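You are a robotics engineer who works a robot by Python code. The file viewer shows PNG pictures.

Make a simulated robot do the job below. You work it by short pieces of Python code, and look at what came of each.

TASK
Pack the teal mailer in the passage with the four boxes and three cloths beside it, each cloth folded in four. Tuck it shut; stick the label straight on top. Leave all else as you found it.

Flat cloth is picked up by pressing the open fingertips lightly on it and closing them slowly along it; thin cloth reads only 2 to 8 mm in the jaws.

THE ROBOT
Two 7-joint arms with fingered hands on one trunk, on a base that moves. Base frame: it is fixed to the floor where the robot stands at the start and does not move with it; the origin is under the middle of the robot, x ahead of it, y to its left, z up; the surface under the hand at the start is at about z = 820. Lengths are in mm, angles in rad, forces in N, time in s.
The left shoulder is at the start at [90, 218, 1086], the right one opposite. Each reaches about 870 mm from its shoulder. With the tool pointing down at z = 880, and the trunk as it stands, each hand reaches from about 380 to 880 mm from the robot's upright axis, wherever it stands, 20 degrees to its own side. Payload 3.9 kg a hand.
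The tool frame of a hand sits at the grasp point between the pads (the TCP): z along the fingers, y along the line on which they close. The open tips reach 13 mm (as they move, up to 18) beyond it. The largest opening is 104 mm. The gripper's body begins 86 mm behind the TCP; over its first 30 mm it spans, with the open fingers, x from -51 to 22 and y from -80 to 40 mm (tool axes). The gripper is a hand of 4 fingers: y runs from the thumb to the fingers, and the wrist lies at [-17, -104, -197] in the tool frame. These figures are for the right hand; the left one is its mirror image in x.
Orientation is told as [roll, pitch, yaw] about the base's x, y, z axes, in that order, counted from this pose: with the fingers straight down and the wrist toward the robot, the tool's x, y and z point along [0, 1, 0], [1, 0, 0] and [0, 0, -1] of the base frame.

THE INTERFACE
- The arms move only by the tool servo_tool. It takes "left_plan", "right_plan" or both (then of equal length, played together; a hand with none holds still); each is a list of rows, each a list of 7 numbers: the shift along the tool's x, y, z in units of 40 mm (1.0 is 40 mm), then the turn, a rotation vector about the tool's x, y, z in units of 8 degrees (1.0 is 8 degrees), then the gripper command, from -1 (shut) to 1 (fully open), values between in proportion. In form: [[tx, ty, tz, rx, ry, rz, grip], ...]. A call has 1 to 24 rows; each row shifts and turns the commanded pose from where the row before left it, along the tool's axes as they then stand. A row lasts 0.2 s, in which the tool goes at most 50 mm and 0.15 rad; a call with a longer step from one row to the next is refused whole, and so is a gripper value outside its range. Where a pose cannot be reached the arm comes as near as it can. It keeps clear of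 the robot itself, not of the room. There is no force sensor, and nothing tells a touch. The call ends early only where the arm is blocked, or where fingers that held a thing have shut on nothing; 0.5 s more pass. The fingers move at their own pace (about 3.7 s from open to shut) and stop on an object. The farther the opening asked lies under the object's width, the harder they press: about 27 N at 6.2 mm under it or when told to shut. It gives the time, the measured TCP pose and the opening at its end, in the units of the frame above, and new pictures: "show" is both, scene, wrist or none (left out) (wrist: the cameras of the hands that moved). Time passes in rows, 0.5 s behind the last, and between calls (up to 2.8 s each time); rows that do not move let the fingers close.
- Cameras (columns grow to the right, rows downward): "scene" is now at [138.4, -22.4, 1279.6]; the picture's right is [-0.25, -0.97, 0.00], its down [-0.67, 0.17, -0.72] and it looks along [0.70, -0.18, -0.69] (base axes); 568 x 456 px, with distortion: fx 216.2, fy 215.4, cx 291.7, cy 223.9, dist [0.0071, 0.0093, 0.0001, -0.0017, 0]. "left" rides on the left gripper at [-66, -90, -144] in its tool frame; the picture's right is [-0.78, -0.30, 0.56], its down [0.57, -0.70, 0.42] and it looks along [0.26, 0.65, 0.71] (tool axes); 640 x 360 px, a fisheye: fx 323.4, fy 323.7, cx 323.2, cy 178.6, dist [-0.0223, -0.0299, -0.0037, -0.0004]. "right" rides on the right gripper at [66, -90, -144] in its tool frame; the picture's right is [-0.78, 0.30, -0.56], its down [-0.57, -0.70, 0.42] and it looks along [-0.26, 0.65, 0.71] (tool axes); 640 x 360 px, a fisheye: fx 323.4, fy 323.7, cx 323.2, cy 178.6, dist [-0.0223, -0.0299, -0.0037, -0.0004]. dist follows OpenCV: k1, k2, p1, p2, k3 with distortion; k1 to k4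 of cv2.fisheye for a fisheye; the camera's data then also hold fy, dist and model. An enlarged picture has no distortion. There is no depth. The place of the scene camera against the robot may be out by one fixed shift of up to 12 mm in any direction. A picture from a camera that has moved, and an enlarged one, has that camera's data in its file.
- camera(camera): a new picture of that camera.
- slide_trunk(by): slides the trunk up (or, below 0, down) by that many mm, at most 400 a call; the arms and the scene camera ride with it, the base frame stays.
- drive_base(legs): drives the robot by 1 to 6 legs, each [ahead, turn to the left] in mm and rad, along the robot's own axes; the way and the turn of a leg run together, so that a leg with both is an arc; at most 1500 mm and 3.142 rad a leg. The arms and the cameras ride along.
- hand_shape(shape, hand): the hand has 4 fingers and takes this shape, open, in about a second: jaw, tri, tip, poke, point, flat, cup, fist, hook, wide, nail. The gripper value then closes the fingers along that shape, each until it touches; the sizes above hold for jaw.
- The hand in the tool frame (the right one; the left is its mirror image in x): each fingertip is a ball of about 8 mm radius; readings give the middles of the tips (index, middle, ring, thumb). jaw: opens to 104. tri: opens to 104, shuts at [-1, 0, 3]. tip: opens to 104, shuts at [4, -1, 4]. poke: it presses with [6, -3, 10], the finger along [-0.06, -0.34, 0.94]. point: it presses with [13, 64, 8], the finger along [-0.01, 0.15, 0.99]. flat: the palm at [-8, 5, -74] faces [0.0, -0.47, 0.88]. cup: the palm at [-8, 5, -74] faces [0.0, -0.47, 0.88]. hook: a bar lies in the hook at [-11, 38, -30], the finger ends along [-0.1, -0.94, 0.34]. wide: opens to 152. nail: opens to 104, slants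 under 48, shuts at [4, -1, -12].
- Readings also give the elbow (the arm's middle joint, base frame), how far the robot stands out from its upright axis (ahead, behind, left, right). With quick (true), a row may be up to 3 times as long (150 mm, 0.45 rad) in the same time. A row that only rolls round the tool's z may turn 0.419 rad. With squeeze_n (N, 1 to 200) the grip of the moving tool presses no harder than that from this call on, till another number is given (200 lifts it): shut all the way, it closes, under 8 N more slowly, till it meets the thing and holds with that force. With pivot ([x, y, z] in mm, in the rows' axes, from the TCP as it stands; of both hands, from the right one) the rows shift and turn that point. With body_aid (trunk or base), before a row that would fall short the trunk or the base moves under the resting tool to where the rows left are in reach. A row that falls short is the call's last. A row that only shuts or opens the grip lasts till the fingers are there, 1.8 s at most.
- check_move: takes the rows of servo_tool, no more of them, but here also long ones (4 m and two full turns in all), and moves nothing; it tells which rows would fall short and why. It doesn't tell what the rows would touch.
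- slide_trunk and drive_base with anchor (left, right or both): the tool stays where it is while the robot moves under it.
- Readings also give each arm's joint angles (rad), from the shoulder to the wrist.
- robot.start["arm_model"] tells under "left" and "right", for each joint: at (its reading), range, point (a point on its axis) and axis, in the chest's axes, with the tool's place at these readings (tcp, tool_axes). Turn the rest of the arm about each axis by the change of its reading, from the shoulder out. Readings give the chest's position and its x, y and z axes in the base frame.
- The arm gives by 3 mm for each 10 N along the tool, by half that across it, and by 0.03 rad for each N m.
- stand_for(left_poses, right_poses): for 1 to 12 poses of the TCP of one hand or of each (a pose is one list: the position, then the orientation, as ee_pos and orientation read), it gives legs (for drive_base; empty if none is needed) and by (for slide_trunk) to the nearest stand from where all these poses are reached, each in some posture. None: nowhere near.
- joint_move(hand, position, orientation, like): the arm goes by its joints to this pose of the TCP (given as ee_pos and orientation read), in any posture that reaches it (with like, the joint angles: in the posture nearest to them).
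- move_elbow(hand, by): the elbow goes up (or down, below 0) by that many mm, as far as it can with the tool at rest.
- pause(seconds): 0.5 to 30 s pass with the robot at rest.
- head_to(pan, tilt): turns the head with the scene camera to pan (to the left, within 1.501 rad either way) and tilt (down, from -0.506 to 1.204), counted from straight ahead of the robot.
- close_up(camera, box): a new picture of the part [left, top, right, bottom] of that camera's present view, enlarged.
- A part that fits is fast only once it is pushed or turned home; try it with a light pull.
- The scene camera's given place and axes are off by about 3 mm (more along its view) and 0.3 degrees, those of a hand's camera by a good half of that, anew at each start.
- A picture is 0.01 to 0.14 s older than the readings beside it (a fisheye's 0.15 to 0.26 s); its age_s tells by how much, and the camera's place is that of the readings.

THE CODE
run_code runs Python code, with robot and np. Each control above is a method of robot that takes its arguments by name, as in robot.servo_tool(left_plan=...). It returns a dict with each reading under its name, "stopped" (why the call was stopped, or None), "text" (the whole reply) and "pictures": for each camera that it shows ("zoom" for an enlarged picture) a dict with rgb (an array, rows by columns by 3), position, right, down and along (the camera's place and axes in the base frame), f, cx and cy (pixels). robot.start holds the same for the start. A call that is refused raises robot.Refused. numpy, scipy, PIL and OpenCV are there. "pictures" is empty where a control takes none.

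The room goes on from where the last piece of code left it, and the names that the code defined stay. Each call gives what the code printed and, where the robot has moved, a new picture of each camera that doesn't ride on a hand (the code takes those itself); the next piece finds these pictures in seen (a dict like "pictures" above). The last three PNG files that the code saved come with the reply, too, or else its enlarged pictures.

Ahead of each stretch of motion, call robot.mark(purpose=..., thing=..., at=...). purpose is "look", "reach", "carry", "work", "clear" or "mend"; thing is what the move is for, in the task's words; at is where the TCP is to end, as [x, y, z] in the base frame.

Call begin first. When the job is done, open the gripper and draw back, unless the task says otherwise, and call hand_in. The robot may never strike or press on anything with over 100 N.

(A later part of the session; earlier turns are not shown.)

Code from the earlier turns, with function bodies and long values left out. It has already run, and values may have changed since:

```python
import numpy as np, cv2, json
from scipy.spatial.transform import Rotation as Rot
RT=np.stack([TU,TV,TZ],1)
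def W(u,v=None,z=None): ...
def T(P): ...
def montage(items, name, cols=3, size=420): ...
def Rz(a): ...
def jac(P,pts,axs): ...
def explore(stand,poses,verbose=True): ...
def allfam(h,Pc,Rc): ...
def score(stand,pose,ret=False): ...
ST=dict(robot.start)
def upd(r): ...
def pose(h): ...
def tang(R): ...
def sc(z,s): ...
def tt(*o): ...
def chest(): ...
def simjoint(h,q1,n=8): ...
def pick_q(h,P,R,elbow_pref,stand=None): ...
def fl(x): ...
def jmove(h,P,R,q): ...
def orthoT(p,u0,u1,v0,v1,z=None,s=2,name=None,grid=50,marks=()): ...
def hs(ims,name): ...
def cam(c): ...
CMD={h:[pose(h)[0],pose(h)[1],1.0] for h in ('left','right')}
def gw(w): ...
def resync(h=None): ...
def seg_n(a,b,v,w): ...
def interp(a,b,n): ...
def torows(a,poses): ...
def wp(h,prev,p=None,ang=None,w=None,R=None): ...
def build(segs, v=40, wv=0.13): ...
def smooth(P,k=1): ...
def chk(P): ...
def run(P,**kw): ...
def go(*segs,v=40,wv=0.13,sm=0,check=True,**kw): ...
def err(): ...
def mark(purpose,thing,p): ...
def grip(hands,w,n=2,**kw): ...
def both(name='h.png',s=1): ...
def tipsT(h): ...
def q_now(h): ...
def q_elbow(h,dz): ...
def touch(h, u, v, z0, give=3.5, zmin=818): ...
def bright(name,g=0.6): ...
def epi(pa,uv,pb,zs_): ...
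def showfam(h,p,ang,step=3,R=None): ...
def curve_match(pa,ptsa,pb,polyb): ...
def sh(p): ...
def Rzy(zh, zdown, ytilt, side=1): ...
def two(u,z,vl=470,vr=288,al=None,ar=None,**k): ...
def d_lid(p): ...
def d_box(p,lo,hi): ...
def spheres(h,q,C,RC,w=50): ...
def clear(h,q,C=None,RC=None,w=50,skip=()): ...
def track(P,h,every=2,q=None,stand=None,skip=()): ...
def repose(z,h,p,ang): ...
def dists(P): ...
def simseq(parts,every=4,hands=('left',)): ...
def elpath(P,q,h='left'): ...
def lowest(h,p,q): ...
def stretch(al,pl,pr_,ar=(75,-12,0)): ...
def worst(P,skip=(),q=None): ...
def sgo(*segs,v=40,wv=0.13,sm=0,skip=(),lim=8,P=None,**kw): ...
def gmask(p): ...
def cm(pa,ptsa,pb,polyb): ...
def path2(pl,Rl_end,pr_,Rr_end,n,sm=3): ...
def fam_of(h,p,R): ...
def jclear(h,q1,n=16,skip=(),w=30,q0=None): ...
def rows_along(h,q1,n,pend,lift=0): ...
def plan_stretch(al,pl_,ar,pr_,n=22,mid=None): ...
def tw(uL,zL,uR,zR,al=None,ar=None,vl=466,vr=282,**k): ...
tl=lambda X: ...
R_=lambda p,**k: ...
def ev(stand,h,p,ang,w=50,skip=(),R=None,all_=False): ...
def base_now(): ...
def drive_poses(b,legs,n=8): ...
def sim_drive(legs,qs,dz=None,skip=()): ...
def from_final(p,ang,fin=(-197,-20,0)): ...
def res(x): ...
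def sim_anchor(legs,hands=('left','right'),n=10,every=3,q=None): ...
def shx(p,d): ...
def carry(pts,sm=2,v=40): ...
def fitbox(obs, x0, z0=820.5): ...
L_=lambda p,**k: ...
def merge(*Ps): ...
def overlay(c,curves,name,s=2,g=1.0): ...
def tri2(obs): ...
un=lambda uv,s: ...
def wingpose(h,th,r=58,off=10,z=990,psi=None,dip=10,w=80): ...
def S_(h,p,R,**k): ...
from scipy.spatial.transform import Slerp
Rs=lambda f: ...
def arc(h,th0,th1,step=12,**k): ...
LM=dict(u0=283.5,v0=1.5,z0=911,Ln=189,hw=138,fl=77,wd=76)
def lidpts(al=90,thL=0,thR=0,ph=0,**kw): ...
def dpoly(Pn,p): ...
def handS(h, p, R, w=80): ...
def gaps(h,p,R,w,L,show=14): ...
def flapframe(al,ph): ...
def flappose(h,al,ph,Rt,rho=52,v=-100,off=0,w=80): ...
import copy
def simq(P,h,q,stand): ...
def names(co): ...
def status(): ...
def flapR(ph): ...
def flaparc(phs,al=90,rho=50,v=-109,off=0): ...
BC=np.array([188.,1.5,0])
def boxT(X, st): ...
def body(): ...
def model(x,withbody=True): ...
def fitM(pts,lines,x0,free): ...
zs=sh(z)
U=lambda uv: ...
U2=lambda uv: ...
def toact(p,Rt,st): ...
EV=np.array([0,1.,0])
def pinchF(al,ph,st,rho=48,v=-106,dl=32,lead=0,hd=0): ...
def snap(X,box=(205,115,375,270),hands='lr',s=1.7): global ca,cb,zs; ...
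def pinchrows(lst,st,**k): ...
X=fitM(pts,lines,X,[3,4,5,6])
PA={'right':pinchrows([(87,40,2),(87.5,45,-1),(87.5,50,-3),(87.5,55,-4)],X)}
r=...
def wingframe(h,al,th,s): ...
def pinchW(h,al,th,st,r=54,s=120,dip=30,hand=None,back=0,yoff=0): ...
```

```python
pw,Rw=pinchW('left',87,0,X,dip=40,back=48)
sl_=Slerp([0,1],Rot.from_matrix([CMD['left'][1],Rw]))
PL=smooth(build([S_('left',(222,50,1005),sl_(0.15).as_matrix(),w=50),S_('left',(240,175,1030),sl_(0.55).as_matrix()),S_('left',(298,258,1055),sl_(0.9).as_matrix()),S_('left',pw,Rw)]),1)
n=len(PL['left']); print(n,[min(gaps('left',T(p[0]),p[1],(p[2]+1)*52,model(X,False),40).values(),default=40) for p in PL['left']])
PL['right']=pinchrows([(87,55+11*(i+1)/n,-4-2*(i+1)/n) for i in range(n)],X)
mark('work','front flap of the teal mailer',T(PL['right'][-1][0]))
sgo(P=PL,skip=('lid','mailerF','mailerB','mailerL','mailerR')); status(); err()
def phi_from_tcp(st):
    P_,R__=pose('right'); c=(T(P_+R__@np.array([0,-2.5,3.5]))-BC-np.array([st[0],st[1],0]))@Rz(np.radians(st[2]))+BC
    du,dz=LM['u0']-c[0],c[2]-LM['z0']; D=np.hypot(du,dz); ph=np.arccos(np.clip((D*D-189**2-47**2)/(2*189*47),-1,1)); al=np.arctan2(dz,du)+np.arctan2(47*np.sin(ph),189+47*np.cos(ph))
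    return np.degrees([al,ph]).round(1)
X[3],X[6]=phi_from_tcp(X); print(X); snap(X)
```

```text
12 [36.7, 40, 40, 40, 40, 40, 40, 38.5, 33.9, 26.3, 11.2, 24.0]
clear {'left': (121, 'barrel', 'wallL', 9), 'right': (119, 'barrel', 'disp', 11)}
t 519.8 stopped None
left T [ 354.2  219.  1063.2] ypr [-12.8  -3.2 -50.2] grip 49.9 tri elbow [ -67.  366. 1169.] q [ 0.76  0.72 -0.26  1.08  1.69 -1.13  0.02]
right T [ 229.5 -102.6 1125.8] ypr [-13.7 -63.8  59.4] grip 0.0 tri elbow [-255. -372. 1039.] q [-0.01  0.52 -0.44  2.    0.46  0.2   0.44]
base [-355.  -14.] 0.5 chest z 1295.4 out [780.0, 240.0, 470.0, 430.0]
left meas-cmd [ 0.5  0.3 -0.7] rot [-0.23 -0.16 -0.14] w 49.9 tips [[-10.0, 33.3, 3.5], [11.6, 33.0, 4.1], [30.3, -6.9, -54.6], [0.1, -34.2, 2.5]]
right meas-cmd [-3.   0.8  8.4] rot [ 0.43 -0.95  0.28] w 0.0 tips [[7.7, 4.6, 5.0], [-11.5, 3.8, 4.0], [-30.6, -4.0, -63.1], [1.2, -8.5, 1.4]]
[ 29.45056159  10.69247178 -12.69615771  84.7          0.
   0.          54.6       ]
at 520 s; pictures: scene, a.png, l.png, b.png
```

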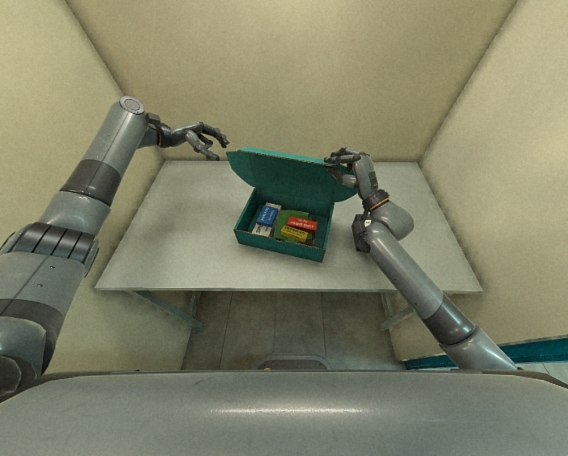

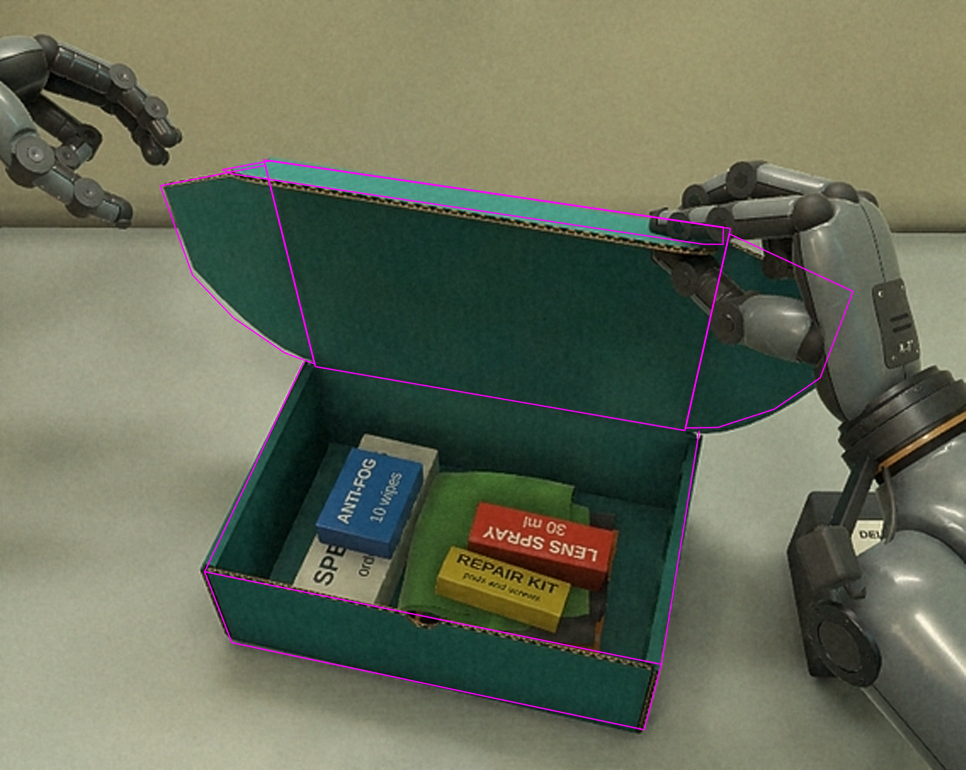

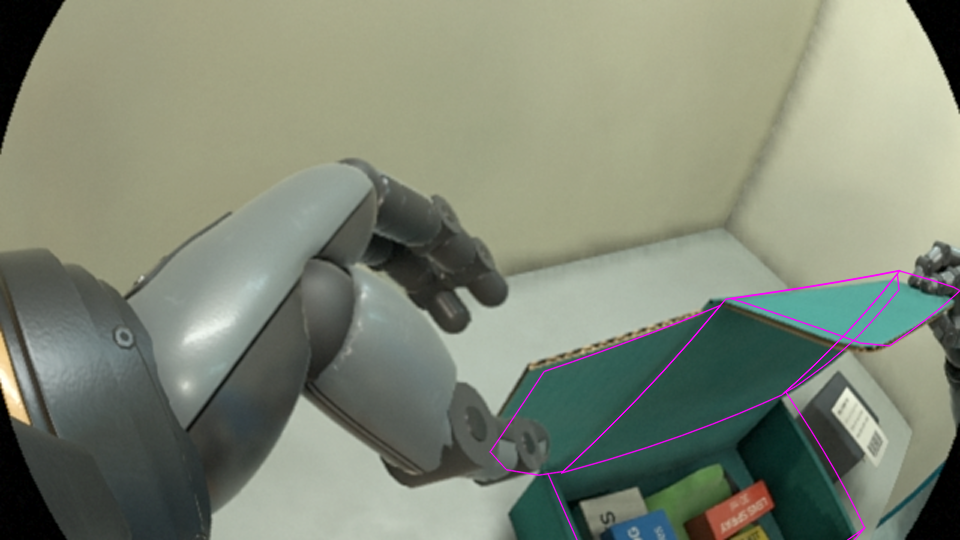

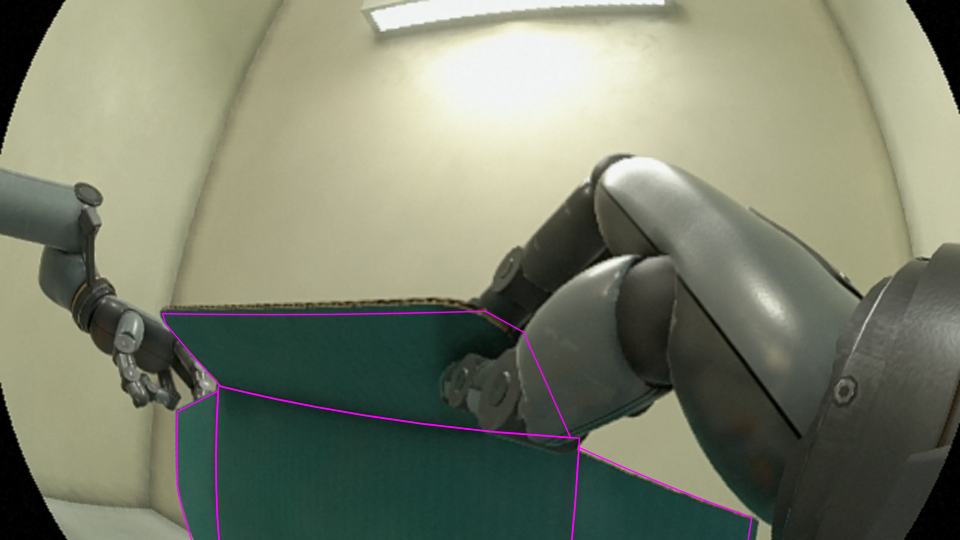

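```python
PA={'right':pinchrows([(87,73,-10),(87,80,-14),(87,87,-18),(87,94,-23),(87,100,-27)],X)}
x=X.copy(); x[3]=86; x[6]=95; print(gaps('right',T(PA['right'][-1][0]),PA['right'][-1][1],0,model(x,False),20))
mark('work','front flap of the teal mailer',T(PA['right'][-1][0]))
sgo(P=PA,skip=('lid','mailerF','mailerB','mailerL','mailerR')); status(); err()
X[3],X[6]=phi_from_tcp(X); print(X); snap(X)
```

```text
{'mtip-F': -9.1, 'itip-F': -2.8, 'finger-F': -2.4, 'ttip-F': 1.4, 'thumb-F': 2.6, 'ring-F': 13.9}
clear {'right': (64, 'barrel', 'disp', 4)}
t 521.2 stopped None
left T [ 353.7  219.3 1063.5] ypr [-12.8  -3.3 -50.2] grip 49.9 tri elbow [ -67.  366. 1169.] q [ 0.76  0.72 -0.26  1.09  1.69 -1.13  0.02]
right T [ 226.9 -101.7 1100.6] ypr [-16.7 -77.5  61.9] grip 0.0 tri elbow [-241. -378. 1043.] q [ 0.04  0.56 -0.54  1.81  0.39  0.56  0.35]
base [-355.  -14.] 0.5 chest z 1295.5 out [780.0, 240.0, 470.0, 440.0]
left meas-cmd [-0.   0.5 -0.4] rot [-0.26 -0.27 -0.14] w 49.9 tips [[-10.0, 33.3, 3.5], [11.6, 33.0, 4.1], [30.3, -6.9, -54.6], [0.1, -34.2, 2.5]]
right meas-cmd [-3.5  1.2 11. ] rot [ 0.47 -1.7  -0.25] w 0.0 tips [[7.0, 2.9, 3.7], [-11.2, 8.7, 5.5], [-30.6, -4.0, -63.1], [-0.7, -9.4, 2.7]]
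[ 29.45056159  10.69247178 -12.69615771  86.1          0.
   0.          88.2       ]
at 521 s; pictures: scene, a.png, l.png, b.png
```

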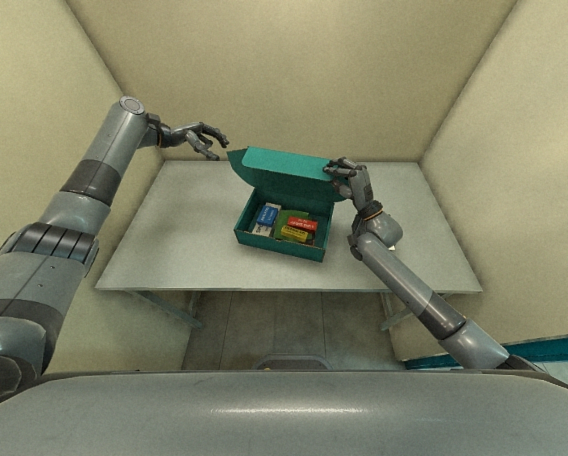

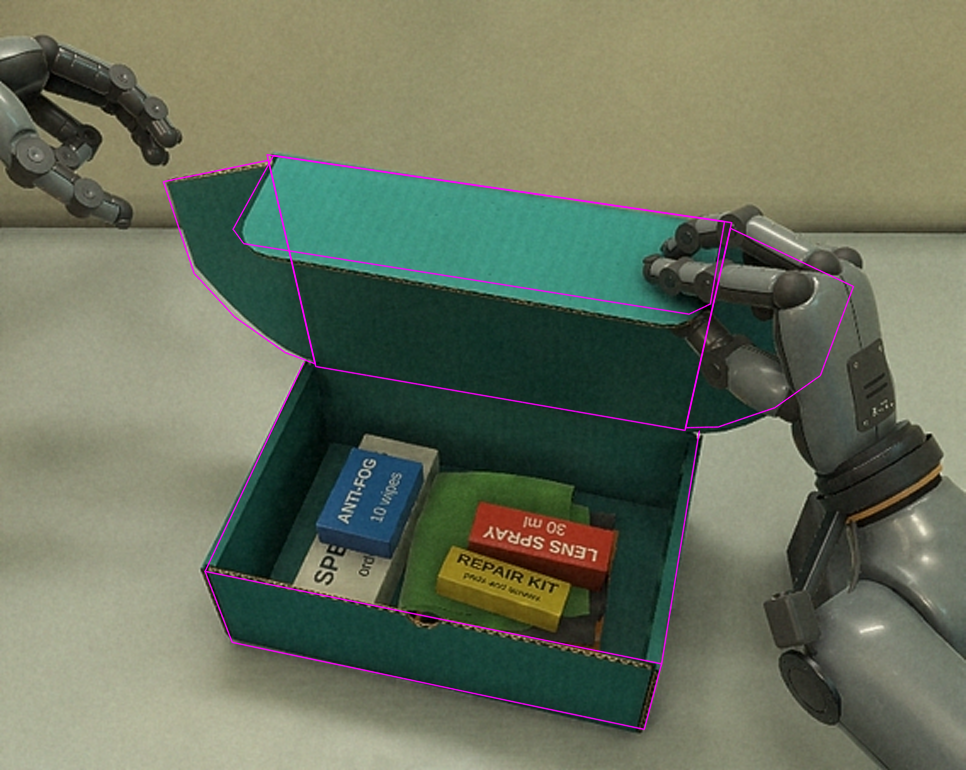

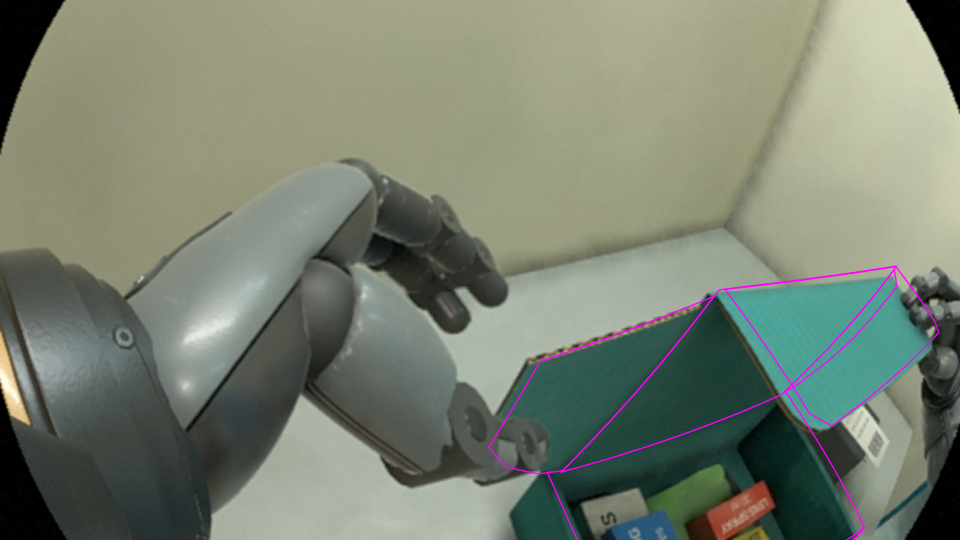

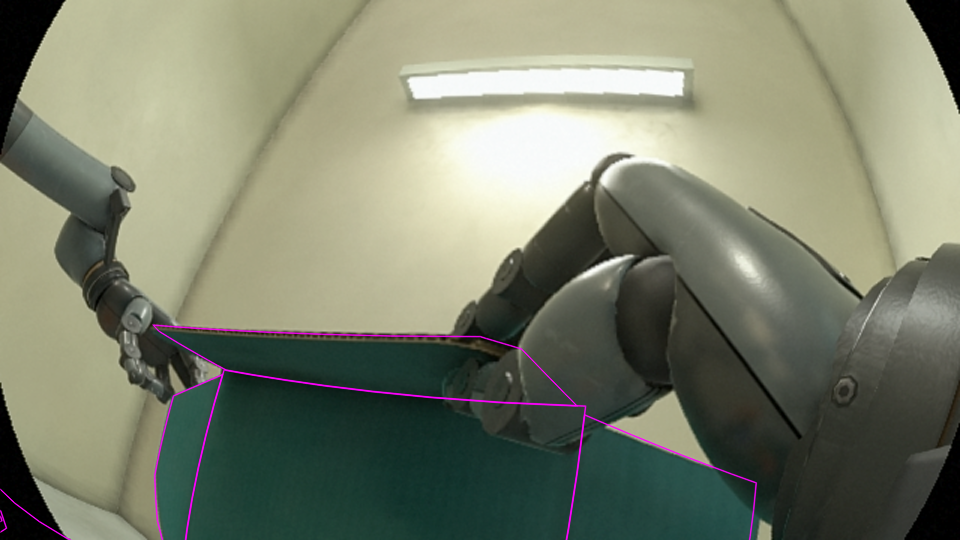

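```python
SK=('lid','mailerF','mailerB','mailerL','mailerR')
def mingap(P,h,x,lim=40):
    M=model(x,False); out=[]
    for p in P[h]:
        g=gaps(h,T(p[0]),p[1],(p[2]+1)*52,M,lim); out.append(next(iter(g.items())) if g else None)
    return out
rows=pinchrows([(86.5,88,-19),(86.5,76,-12),(86.5,68,-8)],X)
rows[1][2]=gw(30); rows[2][2]=gw(52)
rows.append([rows[-1][0],rows[-1][1],gw(52)])
CMD0=copy.deepcopy(CMD); CMD['right']=list(rows[-1])
pw,Rw=pinchW('right',87,0,X,dip=40,back=48); print(pw.round(0))
pb=T(rows[-1][0]-rows[-1][1]@np.array([0,0,48]))
sl_=Slerp([0,1],Rot.from_matrix([rows[-1][1],Rw]))
P2=smooth(build([S_('right',pb,sl_(0.1).as_matrix(),v=25),S_('right',(235,-200,1125),sl_(0.6).as_matrix(),w=50),S_('right',pw,Rw)]),1)
CMD.update(CMD0); PA={'right':rows+P2['right']}
x=X.copy(); x[3]=87; x[6]=66; print(mingap(PA,'right',x)); track(PA,'right',3,skip=SK); print(chk(PA))
```

```text
[ 252. -233. 1064.]
[('finger-F', -11.1), ('mtip-F', 3.5), ('ring-F', 18.0), ('ring-F', 18.0), ('mtip-F', 20.6), ('itip-F', 25.4), ('ttip-F', 29.9), ('ttip-F', 34.1), None, None, None, ('mtip-R', 35.0), ('mtip-R', 25.1), ('mtip-R', 22.6), ('itip-R', 24.0)]
r 0  tcp [ 228 -102 1099] wr [  75 -248 1026] el [-249 -378 1044] m 0.65 j 4 q4 1.9 (81, 'barrel', 'disp')
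r 3  tcp [ 230 -103 1115] wr [  68 -246 1062] el [-258 -372 1040] m 0.53 j 4 q4 2.0 (117, 'barrel', 'disp')
r 6  tcp [ 206 -150 1126] wr [  34 -290 1105] el [-296 -395 1052] m 0.33 j 4 q4 2.2 (145, 'upper', 'wallR')
r 9  tcp [ 228 -188 1125] wr [  53 -323 1155] el [-274 -415 1067] m 0.32 j 4 q4 2.2 (125, 'upper', 'wallR')
r 12  tcp [ 243 -216 1094] wr [  83 -350 1173] el [-247 -439 1090] m 0.4 j 4 q4 2.1 (101, 'upper', 'wallR')
r 14  tcp [ 252 -233 1064] wr [ 109 -366 1172] el [-227 -449 1105] m 0.49 j 4 q4 2.0 (91, 'upper', 'wallR')
worst (81, 'barrel', 'disp', 0)
every row is in reach
at 521 s; pictures: scene
```

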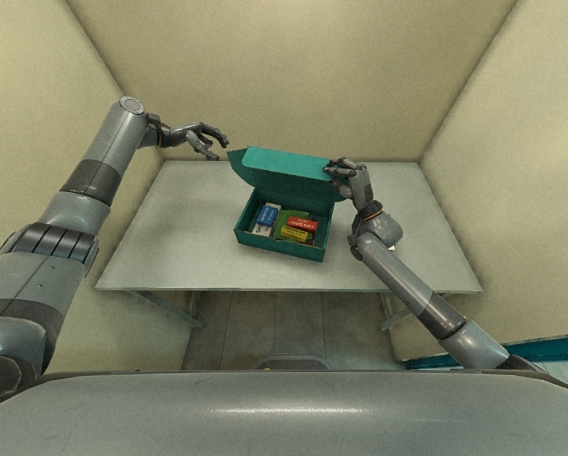

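```python
PA['right'][1][2]=gw(20); PA['right'][2][2]=gw(36)
mark('reach','side wings of the teal mailer',pw)
sgo(P=PA,skip=SK); status(); err()
X[3]=87; X[6]=66; snap(X,box=(200,115,380,270))
```

```text
clear {'right': (81, 'barrel', 'disp', 0)}
t 525.5 stopped None
left T [ 356.3  218.3 1062.1] ypr [-12.8  -3.1 -50.2] grip 49.9 tri elbow [ -67.  366. 1169.] q [ 0.76  0.73 -0.26  1.09  1.69 -1.13  0.02]
right T [ 251.3 -234.  1063.2] ypr [-12.7  -2.8  50.3] grip 50.6 tri elbow [-227. -448. 1101.] q [ 0.08  0.83 -0.15  2.03  0.97 -0.78  0.97]
base [-355.  -14.] 0.5 chest z 1295.2 out [790.0, 240.0, 470.0, 510.0]
left meas-cmd [ 2.6 -0.4 -1.8] rot [-0.21 -0.05 -0.14] w 49.9 tips [[-10.0, 33.3, 3.5], [11.6, 33.0, 4.1], [30.3, -6.9, -54.6], [0.1, -34.2, 2.5]]
right meas-cmd [-0.6 -1.1 -0.7] rot [0.34 0.12 0.  ] w 50.6 tips [[10.3, 32.9, 4.1], [-10.7, 32.8, 4.3], [-30.2, -6.7, -54.4], [-0.2, -34.0, 3.2]]
at 525 s; pictures: scene, a.png, l.png, b.png
```

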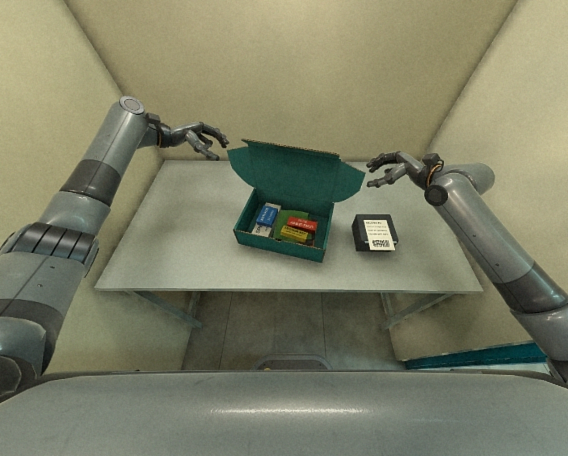

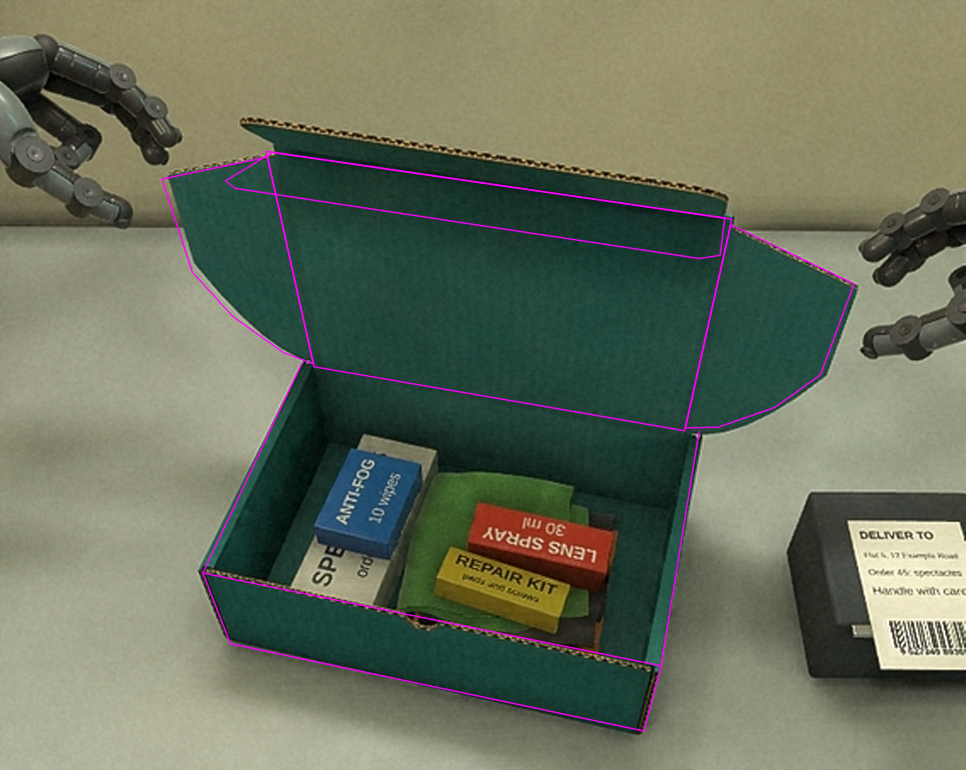

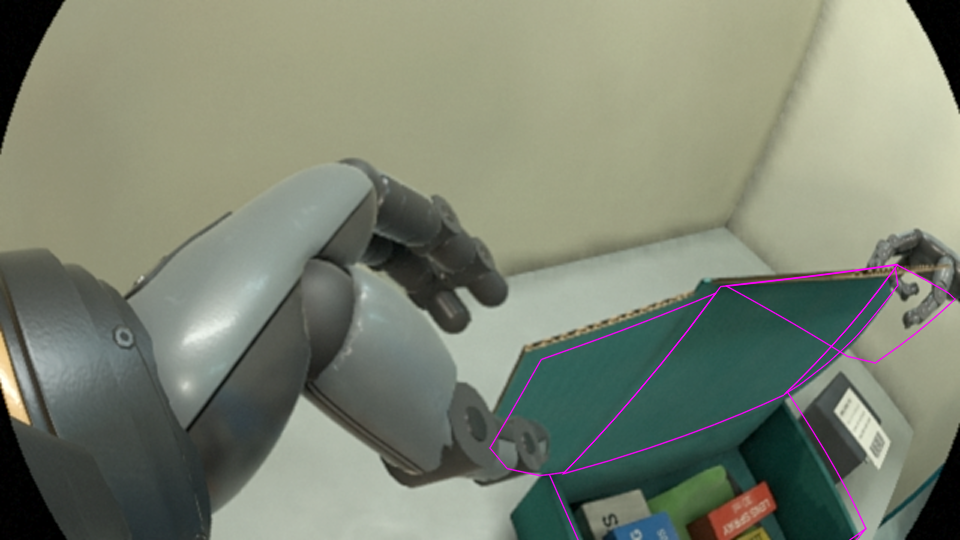

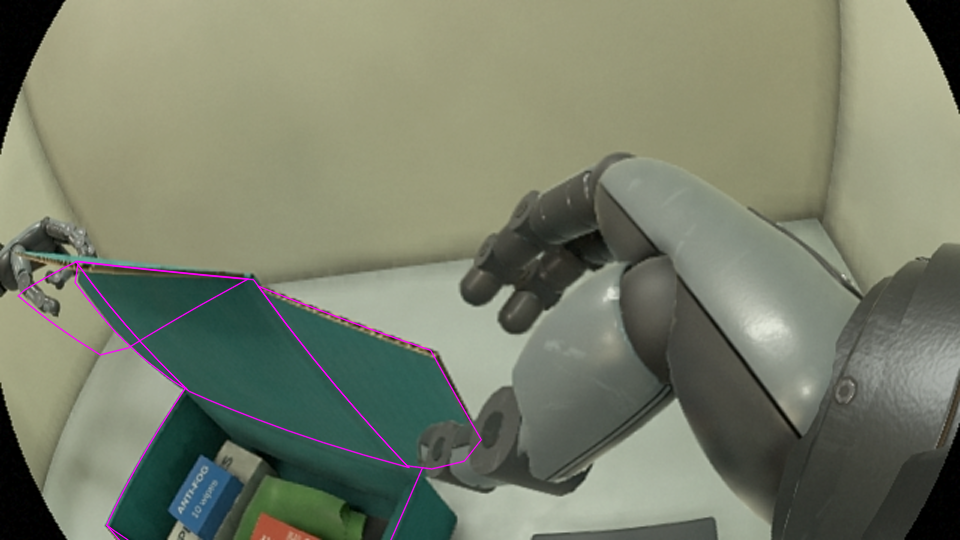

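```python
pts=[(zs,('rim',2),U((657,669))),(zs,('front',2),U((641,733))),(zs,('rim',1),U((202,572))),(zs,('front',1),U((231,645))),(zs,('rim',0),U((303,361))),(zs,('rim',3),U((701,435))),(zs,('L',4),U((169,176))),(zs,('R',4),U((857,288))),(zs,('panel',2),U((733,218))),(cb,('R',4),U2((436,352))),(ca,('L',4),U2((526,348)))]
lines=[(zs,('F',2,3),U((260,121))),(zs,('F',2,3),U((700,191)))]
X=fitM(pts,lines,[29.5,10.7,-12.7,87,0,0,42],[0,1,2,3,4,5,6])
for h in ('left','right'): print(h,pinchW(h,X[3],0,X,dip=40,r=56,s=138)[0].round(1))
```

```text
fit [ 28.7  11.7 -13.3  88.3  -1.6   0.5  44. ] res [ 0.1 -0.4 -0.4  0.1 -0.9 -0.3 -1.4 -1.4 -0.4  0.3 -1.2 -0.9 -1.4 -2.
 -1.5 -2.3 -0.5 -0.9 -6.1 -2.4  8.6 -3.4 -1.   0.9]
left [ 350.9  183.7 1051.2]
right [ 260.7 -199.2 1051.2]
at 525 s; pictures: none, as the robot has not moved
```

```python
XG=np.array([8.,3.,-2.])
def stb(f,X=None): 
    X=globals()['X'] if X is None else X
    return X[:3]*(1-f)+XG*f
def inward(h,st): return Rz(np.radians(st[2]))@np.array([0,-1. if h=='left' else 1.,0])
def twistrows(h,lst,al):
    out=[]
    for th_,hd_,f,pre in lst:
        st=stb(f); p,R=pinchW(h,al,th_,st,r=56,s=138,dip=40,hand=hd_,yoff=-2.5); out.append([W(*(p+pre*inward(h,st))),R,gw(0)])
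    return out
def pushW(h,al,th_,st,hand,w,dip=40,r=50,s=146,pre=0,al_h=None,wcmd=None):
    Hh,d,n,e=wingframe(h,al,th_,s); _,d2,n2,e2=wingframe(h,al if al_h is None else al_h,hand,s)
    dp=np.radians(dip); zt=-d2*np.cos(dp)-e2*np.sin(dp); Rt=np.stack([np.cross(n2,zt),n2,zt],1); m=1 if h=='right' else -1
    tip=np.array([m*np.interp(w,[0,20],[7.4,10.3]),np.interp(w,[0,4,104],[4,9.5,59]),4])
    p,R=toact(Hh+r*d+9*n-Rt@tip,Rt,st); return [W(*(p+pre*inward(h,st))),R,gw(w if wcmd is None else wcmd)]
TW=[(3,8,0,0.5),(7,16,0,1),(13,24,0,2),(21,32,0,3),(30,38,0.1,3),(40,42,0.3,3),(50,44,0.5,3),(60,44,0.7,3),(68,44,0.9,3),(74,44,1,3)]
OP=[(75,44,3),(76,44,9),(77,43,15),(78,41,21),(80,38,27),(82,33,33),(84,27,39),(86,20,45),(88,13,50),(90,6,50),(92,0,50)]
al=X[3]; sim={}
for h in ('left','right'):
    p,R=pinchW(h,al,0,X,dip=40,r=56,s=138,yoff=-2.5)
    A=build([S_(h,p,R,v=20)])[h]; B=twistrows(h,TW,al); C_=[pushW(h,al,t,XG,hh,w,pre=3) for t,hh,w in OP]
    D=[pushW(h,a_,93,XG,0,50,pre=3,al_h=88) for a_ in np.linspace(al,32,10)]
    print(h,'gaps open',[gaps(h,T(c[0]),c[1],w,model([*XG,al,t,t,44],False),6) for c,(t,hh,w) in zip(C_,OP)])
    print('low',gaps(h,T(D[-1][0]),D[-1][1],50,model([*XG,32,93,93,44],False),25))
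    track({h:A+B+C_+D},h,3,skip=SK); sim[h]=(A,B,C_,D)
print([ (T(c[0]).round(0)) for c in (sim['right'][1][-1],sim['right'][2][0])])
```

```text
left gaps open [{'thumb-L': -5.4, 'ttip-L': -3.5, 'itip-L': -3.5, 'mtip-L': 3.6}, {'itip-L': -4.0, 'thumb-L': 0.7, 'ttip-L': 1.8, 'mtip-L': 3.3}, {'itip-L': -3.7, 'mtip-L': 4.0, 'ttip-L': 5.8, 'thumb-L': 6.0}, {'itip-L': -3.4, 'mtip-L': 4.9}, {'itip-L': -3.4, 'mtip-L': 5.8}, {'itip-L': -3.4}, {'itip-L': -3.4}, {'itip-L': -3.5}, {'itip-L': -3.5}, {'itip-L': -3.5}, {'itip-L': -3.6}]
low {'itip-L': -3.6, 'finger-L': 7.8, 'mtip-L': 10.9}
l 0  tcp [ 353  201 1058] wr [ 284  383 1167] el [ -69  364 1163] m 0.9 j 6 q4 1.1 (166, 'barrel', 'wallL')
l 3  tcp [ 346  184 1051] wr [ 230  341 1160] el [-118  392 1137] m 0.99 j 4 q4 1.5 (148, 'upper', 'wallL')
l 6  tcp [ 316  182 1050] wr [ 149  282 1159] el [-178  388 1091] m 0.66 j 4 q4 1.9 (152, 'upper', 'wallL')
l 9  tcp [ 261  169 1050] wr [  75  230 1158] el [-232  354 1049] m 0.44 j 4 q4 2.1 (186, 'upper', 'wallL')
l 12  tcp [ 235  160 1052] wr [  47  210 1160] el [-251  342 1039] m 0.36 j 4 q4 2.1 (198, 'upper', 'wallL')
l 15  tcp [ 226  153 1050] wr [  40  213 1158] el [-259  349 1042] m 0.34 j 4 q4 2.2 (191, 'upper', 'wallL')
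l 18  tcp [ 215  150 1049] wr [  49  252 1158] el [-258  396 1075] m 0.31 j 4 q4 2.2 (144, 'upper', 'wallL')
l 21  tcp [ 210  154 1049] wr [  91  308 1159] el [-226  461 1165] m 0.39 j 4 q4 2.1 (79, 'upper', 'wallL')
l 24  tcp [ 195  156 1042] wr [  92  321 1152] el [-224  473 1191] m 0.4 j 4 q4 2.1 (67, 'upper', 'wallL')
l 27  tcp [ 154  157 1012] wr [  51  322 1122] el [-257  478 1193] m 0.32 j 4 q4 2.2 (62, 'upper', 'wallL')
l 30  tcp [125 158 971] wr [  23  323 1081] el [-278  476 1184] m 0.32 j 4 q4 2.2 (64, 'upper', 'wallL')
l 32  tcp [114 159 939] wr [  12  324 1049] el [-283  472 1174] m 0.36 j 4 q4 2.2 (68, 'upper', 'wallL')
worst (62, 'upper', 'wallL', 26)
right gaps open [{'thumb-R': -5.4, 'ttip-R': -3.5, 'itip-R': -3.5, 'mtip-R': 3.6}, {'itip-R': -4.0, 'thumb-R': 0.7, 'ttip-R': 1.8, 'mtip-R': 3.3}, {'itip-R': -3.7, 'mtip-R': 4.0, 'ttip-R': 5.8, 'thumb-R': 6.0}, {'itip-R': -3.4, 'mtip-R': 4.9}, {'itip-R': -3.4, 'mtip-R': 5.8}, {'itip-R': -3.4}, {'itip-R': -3.4}, {'itip-R': -3.5}, {'itip-R': -3.5}, {'itip-R': -3.5}, {'itip-R': -3.6}]
low {'itip-R': -3.6, 'finger-R': 7.8, 'mtip-R': 10.9}
r 0  tcp [ 258 -216 1058] wr [ 115 -349 1167] el [-217 -439 1094] m 0.49 j 4 q4 2.0 (101, 'upper', 'wallR')
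r 3  tcp [ 256 -197 1051] wr [  83 -286 1160] el [-233 -386 1049] m 0.42 j 4 q4 2.1 (119, 'finger', 'disp')
r 6  tcp [ 238 -184 1050] wr [  44 -207 1159] el [-254 -308 1014] m 0.4 j 4 q4 2.1 (120, 'finger', 'disp')
r 9  tcp [ 229 -163 1050] wr [  36 -188 1158] el [-258 -300 1012] m 0.39 j 4 q4 2.1 (126, 'finger', 'disp')
r 12  tcp [ 224 -153 1052] wr [  33 -190 1160] el [-259 -307 1014] m 0.36 j 4 q4 2.2 (130, 'finger', 'disp')
r 15  tcp [ 215 -146 1050] wr [  26 -193 1158] el [-266 -313 1015] m 0.33 j 4 q4 2.2 (129, 'finger', 'disp')
r 18  tcp [ 205 -142 1049] wr [  33 -232 1158] el [-265 -362 1032] m 0.28 j 4 q4 2.2 (130, 'finger', 'disp')
r 21  tcp [ 199 -146 1049] wr [  70 -291 1159] el [-241 -439 1089] m 0.31 j 4 q4 2.2 (101, 'upper', 'wallR')
r 24  tcp [ 184 -146 1042] wr [  70 -304 1152] el [-243 -457 1107] m 0.31 j 4 q4 2.2 (83, 'upper', 'wallR')
r 27  tcp [ 144 -145 1012] wr [  30 -302 1122] el [-286 -456 1103] m 0.24 j 4 q4 2.3 (84, 'upper', 'wallR')
r 30  tcp [ 115 -144  971] wr [   1 -301 1081] el [-317 -449 1099] m 0.25 j 4 q4 2.3 (68, 'finger', 'disp')
r 32  tcp [ 104 -143  939] wr [ -10 -301 1049] el [-328 -444 1095] m 0.29 j 4 q4 2.2 (44, 'finger', 'disp')
worst (44, 'finger', 'disp', 32)
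[array([ 228., -151., 1050.]), array([ 224., -153., 1052.])]
at 525 s; pictures: none, as the robot has not moved
```

```python
mark('reach','side wings of the teal mailer',T(sim['right'][0][-1][0]))
sgo(P=merge({'left':sim['left'][0]},{'right':sim['right'][0]}),skip=SK)
grip(['left','right'],0,1,squeeze_n=24); status(); err()
snap(X,box=(200,115,380,270))
```

```text
clear {'left': (166, 'barrel', 'wallL', 0), 'right': (101, 'upper', 'wallR', 0)}
t 529.1 stopped None
left T [ 356.2  182.1 1049.5] ypr [-13.2  -1.8 -50.1] grip 0.0 tri elbow [ -66.  356. 1160.] q [ 0.76  0.68 -0.31  1.13  1.64 -1.09  0.08]
right T [ 263.3 -199.5 1050.6] ypr [-13.2  -2.   50. ] grip 0.0 tri elbow [-210. -428. 1087.] q [ 0.15  0.75 -0.24  2.    0.83 -0.8   1.05]
base [-355.  -14.] 0.5 chest z 1295.5 out [770.0, 240.0, 450.0, 490.0]
left meas-cmd [ 2.9 -1.  -1.8] rot [-0.1  -0.1   0.03] w 0.0 tips [[-6.9, 3.3, 4.4], [10.4, 4.1, 3.2], [30.1, -6.1, -58.9], [-0.7, -10.3, 3.1]]
right meas-cmd [ 0.2  0.3 -0.7] rot [-0.06 -0.35  0.09] w 0.0 tips [[7.3, 4.4, 3.3], [-11.5, 3.8, 3.1], [-29.7, -7.4, -59.9], [0.3, -8.4, 2.4]]
at 529 s; pictures: scene, a.png, l.png, b.png
```

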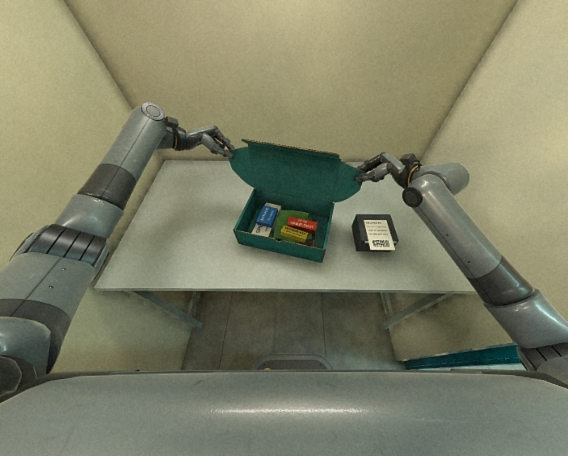

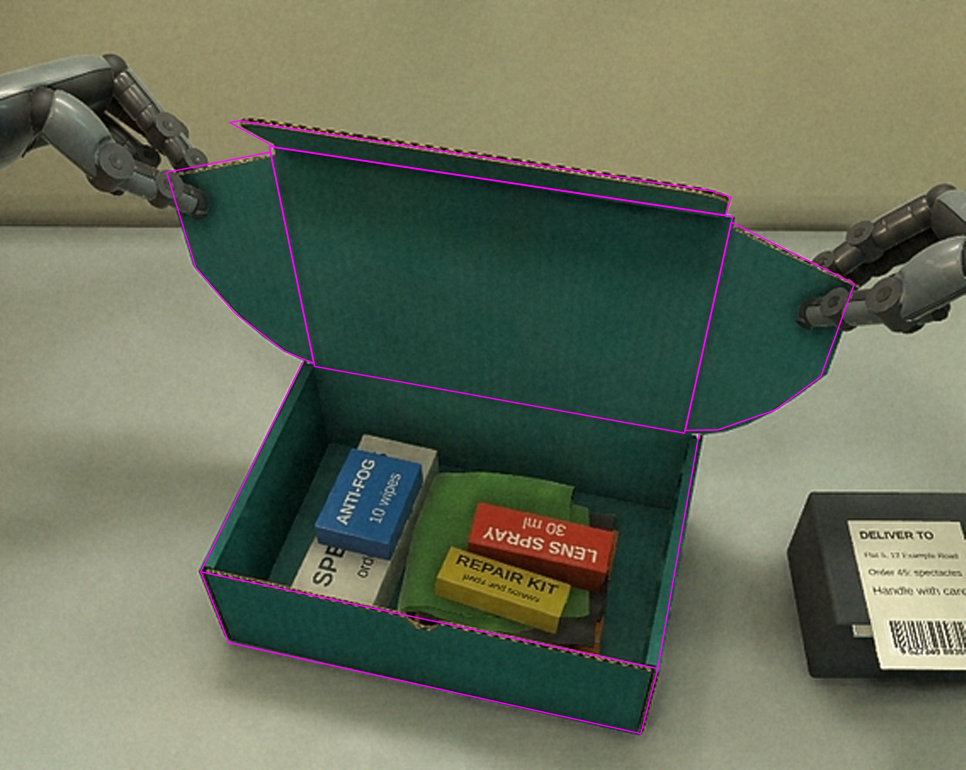

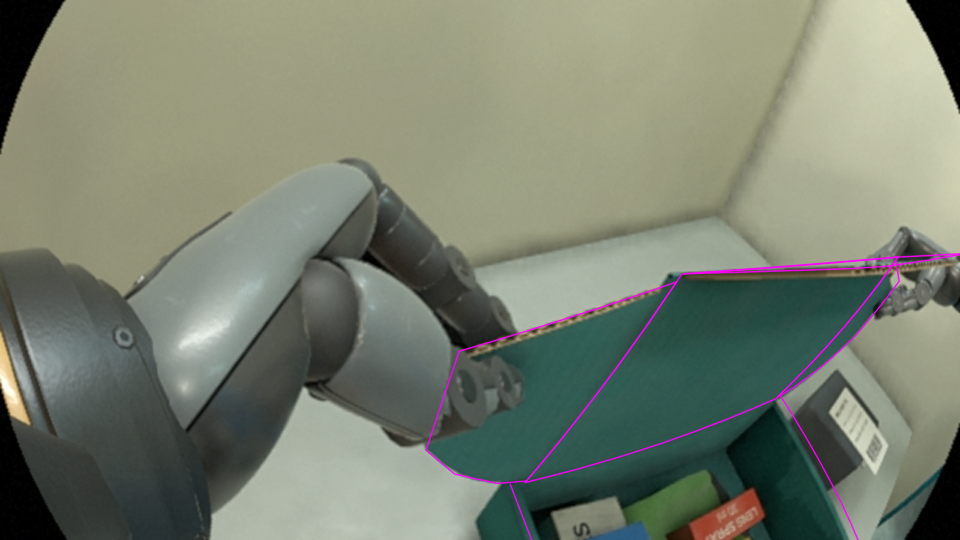

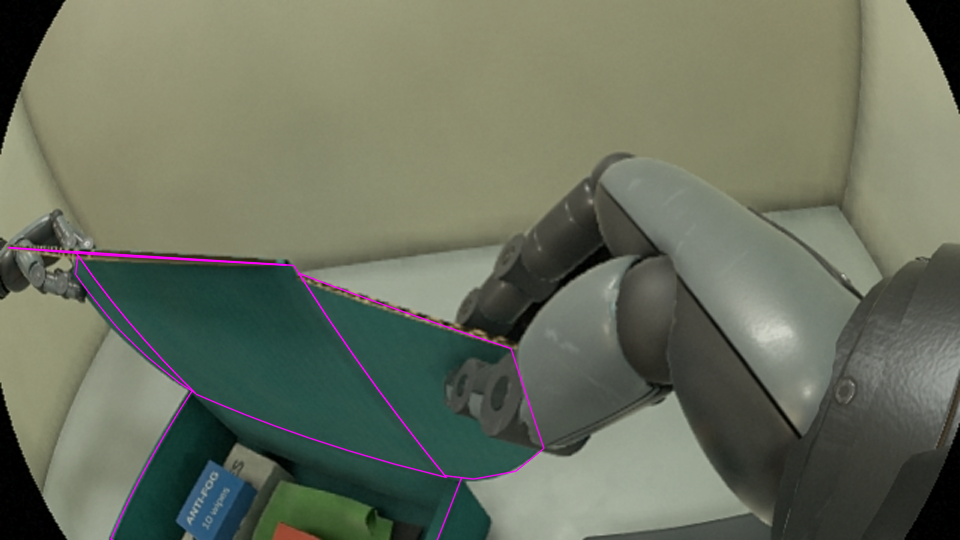

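```python
CMD['left'][0]=CMD['left'][0]+RT@np.array([2.4,-1.0,-1.2])
PB={h:sim[h][1][:6] for h in sim}
mark('work','side wings of the teal mailer',T(PB['right'][-1][0]))
sgo(P=PB,skip=SK); status(); err()
X0=X.copy(); X=np.array([*stb(0.3,X0),88,40,40,44]); snap(X,box=(200,115,380,270))
```

```text
clear {'left': (140, 'upper', 'wallL', 2), 'right': (119, 'finger', 'disp', 1)}
t 530.8 stopped None
left T [ 295.   183.9 1050.1] ypr [ 32.4  -1.4 -51. ] grip 0.0 tri elbow [-203.  366. 1066.] q [ 0.19  0.62 -0.32  1.94  0.31 -0.84  1.51]
right T [ 233.4 -182.2 1051.4] ypr [-52.3  -1.3  51.1] grip 0.0 tri elbow [-258. -296. 1012.] q [-0.01  0.24 -0.39  2.12 -0.37 -1.12  1.74]
base [-355.  -14.] 0.5 chest z 1296.1 out [680.0, 240.0, 460.0, 350.0]
left meas-cmd [-1.4  4.  -0.1] rot [ 0.2  -0.11  0.25] w 0.0 tips [[-6.9, 3.3, 4.4], [10.0, 4.5, 3.3], [30.1, -5.0, -64.7], [1.6, -9.2, 2.7]]
right meas-cmd [-0.7 -4.3  1.2] rot [-0.07 -0.06 -0.41] w 0.0 tips [[7.3, 4.4, 3.3], [-11.1, 5.0, 3.4], [-29.5, -4.3, -64.5], [-1.9, -9.4, 1.8]]
at 531 s; pictures: scene, a.png, l.png, b.png
```

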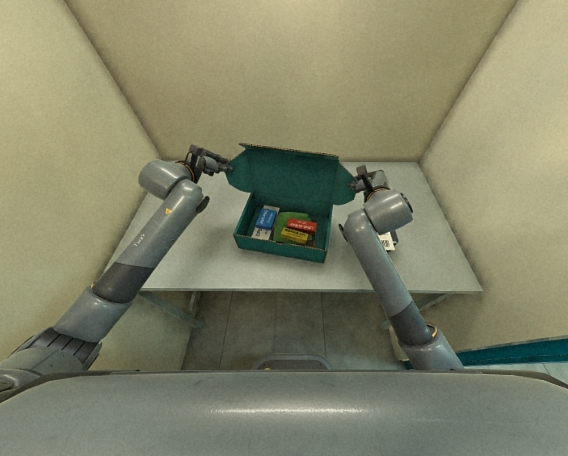

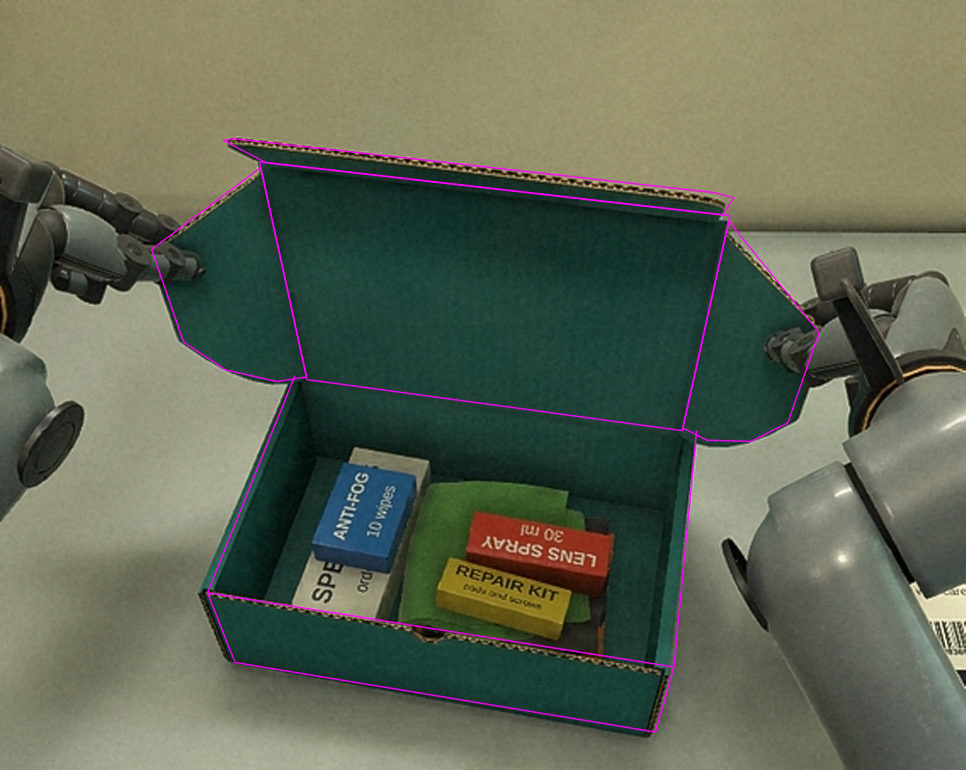

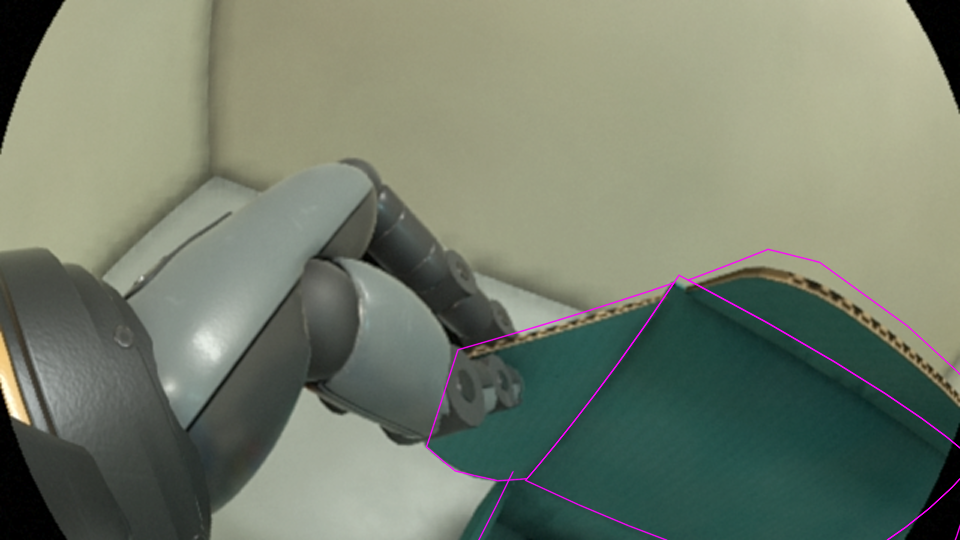

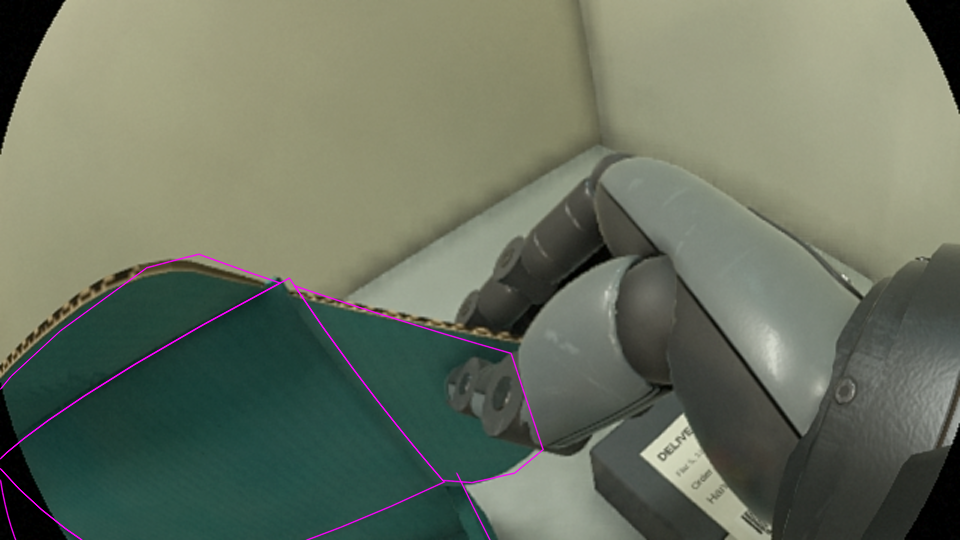

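```python
PB={h:sim[h][1][6:] for h in sim}
sgo(P=PB,skip=SK); status(); err()
X=np.array([*XG,88,74,74,44]); snap(X,box=(200,115,380,270))
```

```text
clear {'left': (187, 'upper', 'wallL', 0), 'right': (123, 'finger', 'disp', 0)}
t 532.1 stopped None
left T [ 237.7  165.2 1051.5] ypr [ 43.4  -1.8 -51. ] grip 0.0 tri elbow [-253.  330. 1034.] q [ 0.02  0.47 -0.38  2.13 -0.1  -1.01  1.71]
right T [ 227.  -157.9 1052.3] ypr [-47.4  -1.7  51.3] grip 0.0 tri elbow [-260. -299. 1012.] q [-0.02  0.25 -0.42  2.14 -0.33 -1.09  1.7 ]
base [-355.  -14.] 0.5 chest z 1295.6 out [620.0, 240.0, 420.0, 350.0]
left meas-cmd [-1.3  8.   1.9] rot [ 0.55 -0.37  1.37] w 0.0 tips [[-7.0, 6.8, 5.3], [10.8, 2.5, 2.6], [30.1, -5.0, -64.7], [-2.3, -9.2, 3.0]]
right meas-cmd [-1.2 -7.1  2.7] rot [-0.3  -0.46 -1.42] w 0.0 tips [[7.1, 6.6, 3.5], [-10.8, 2.5, 2.1], [-29.5, -4.3, -64.5], [3.1, -9.5, 2.2]]
at 532 s; pictures: scene, a.png, l.png, b.png
```

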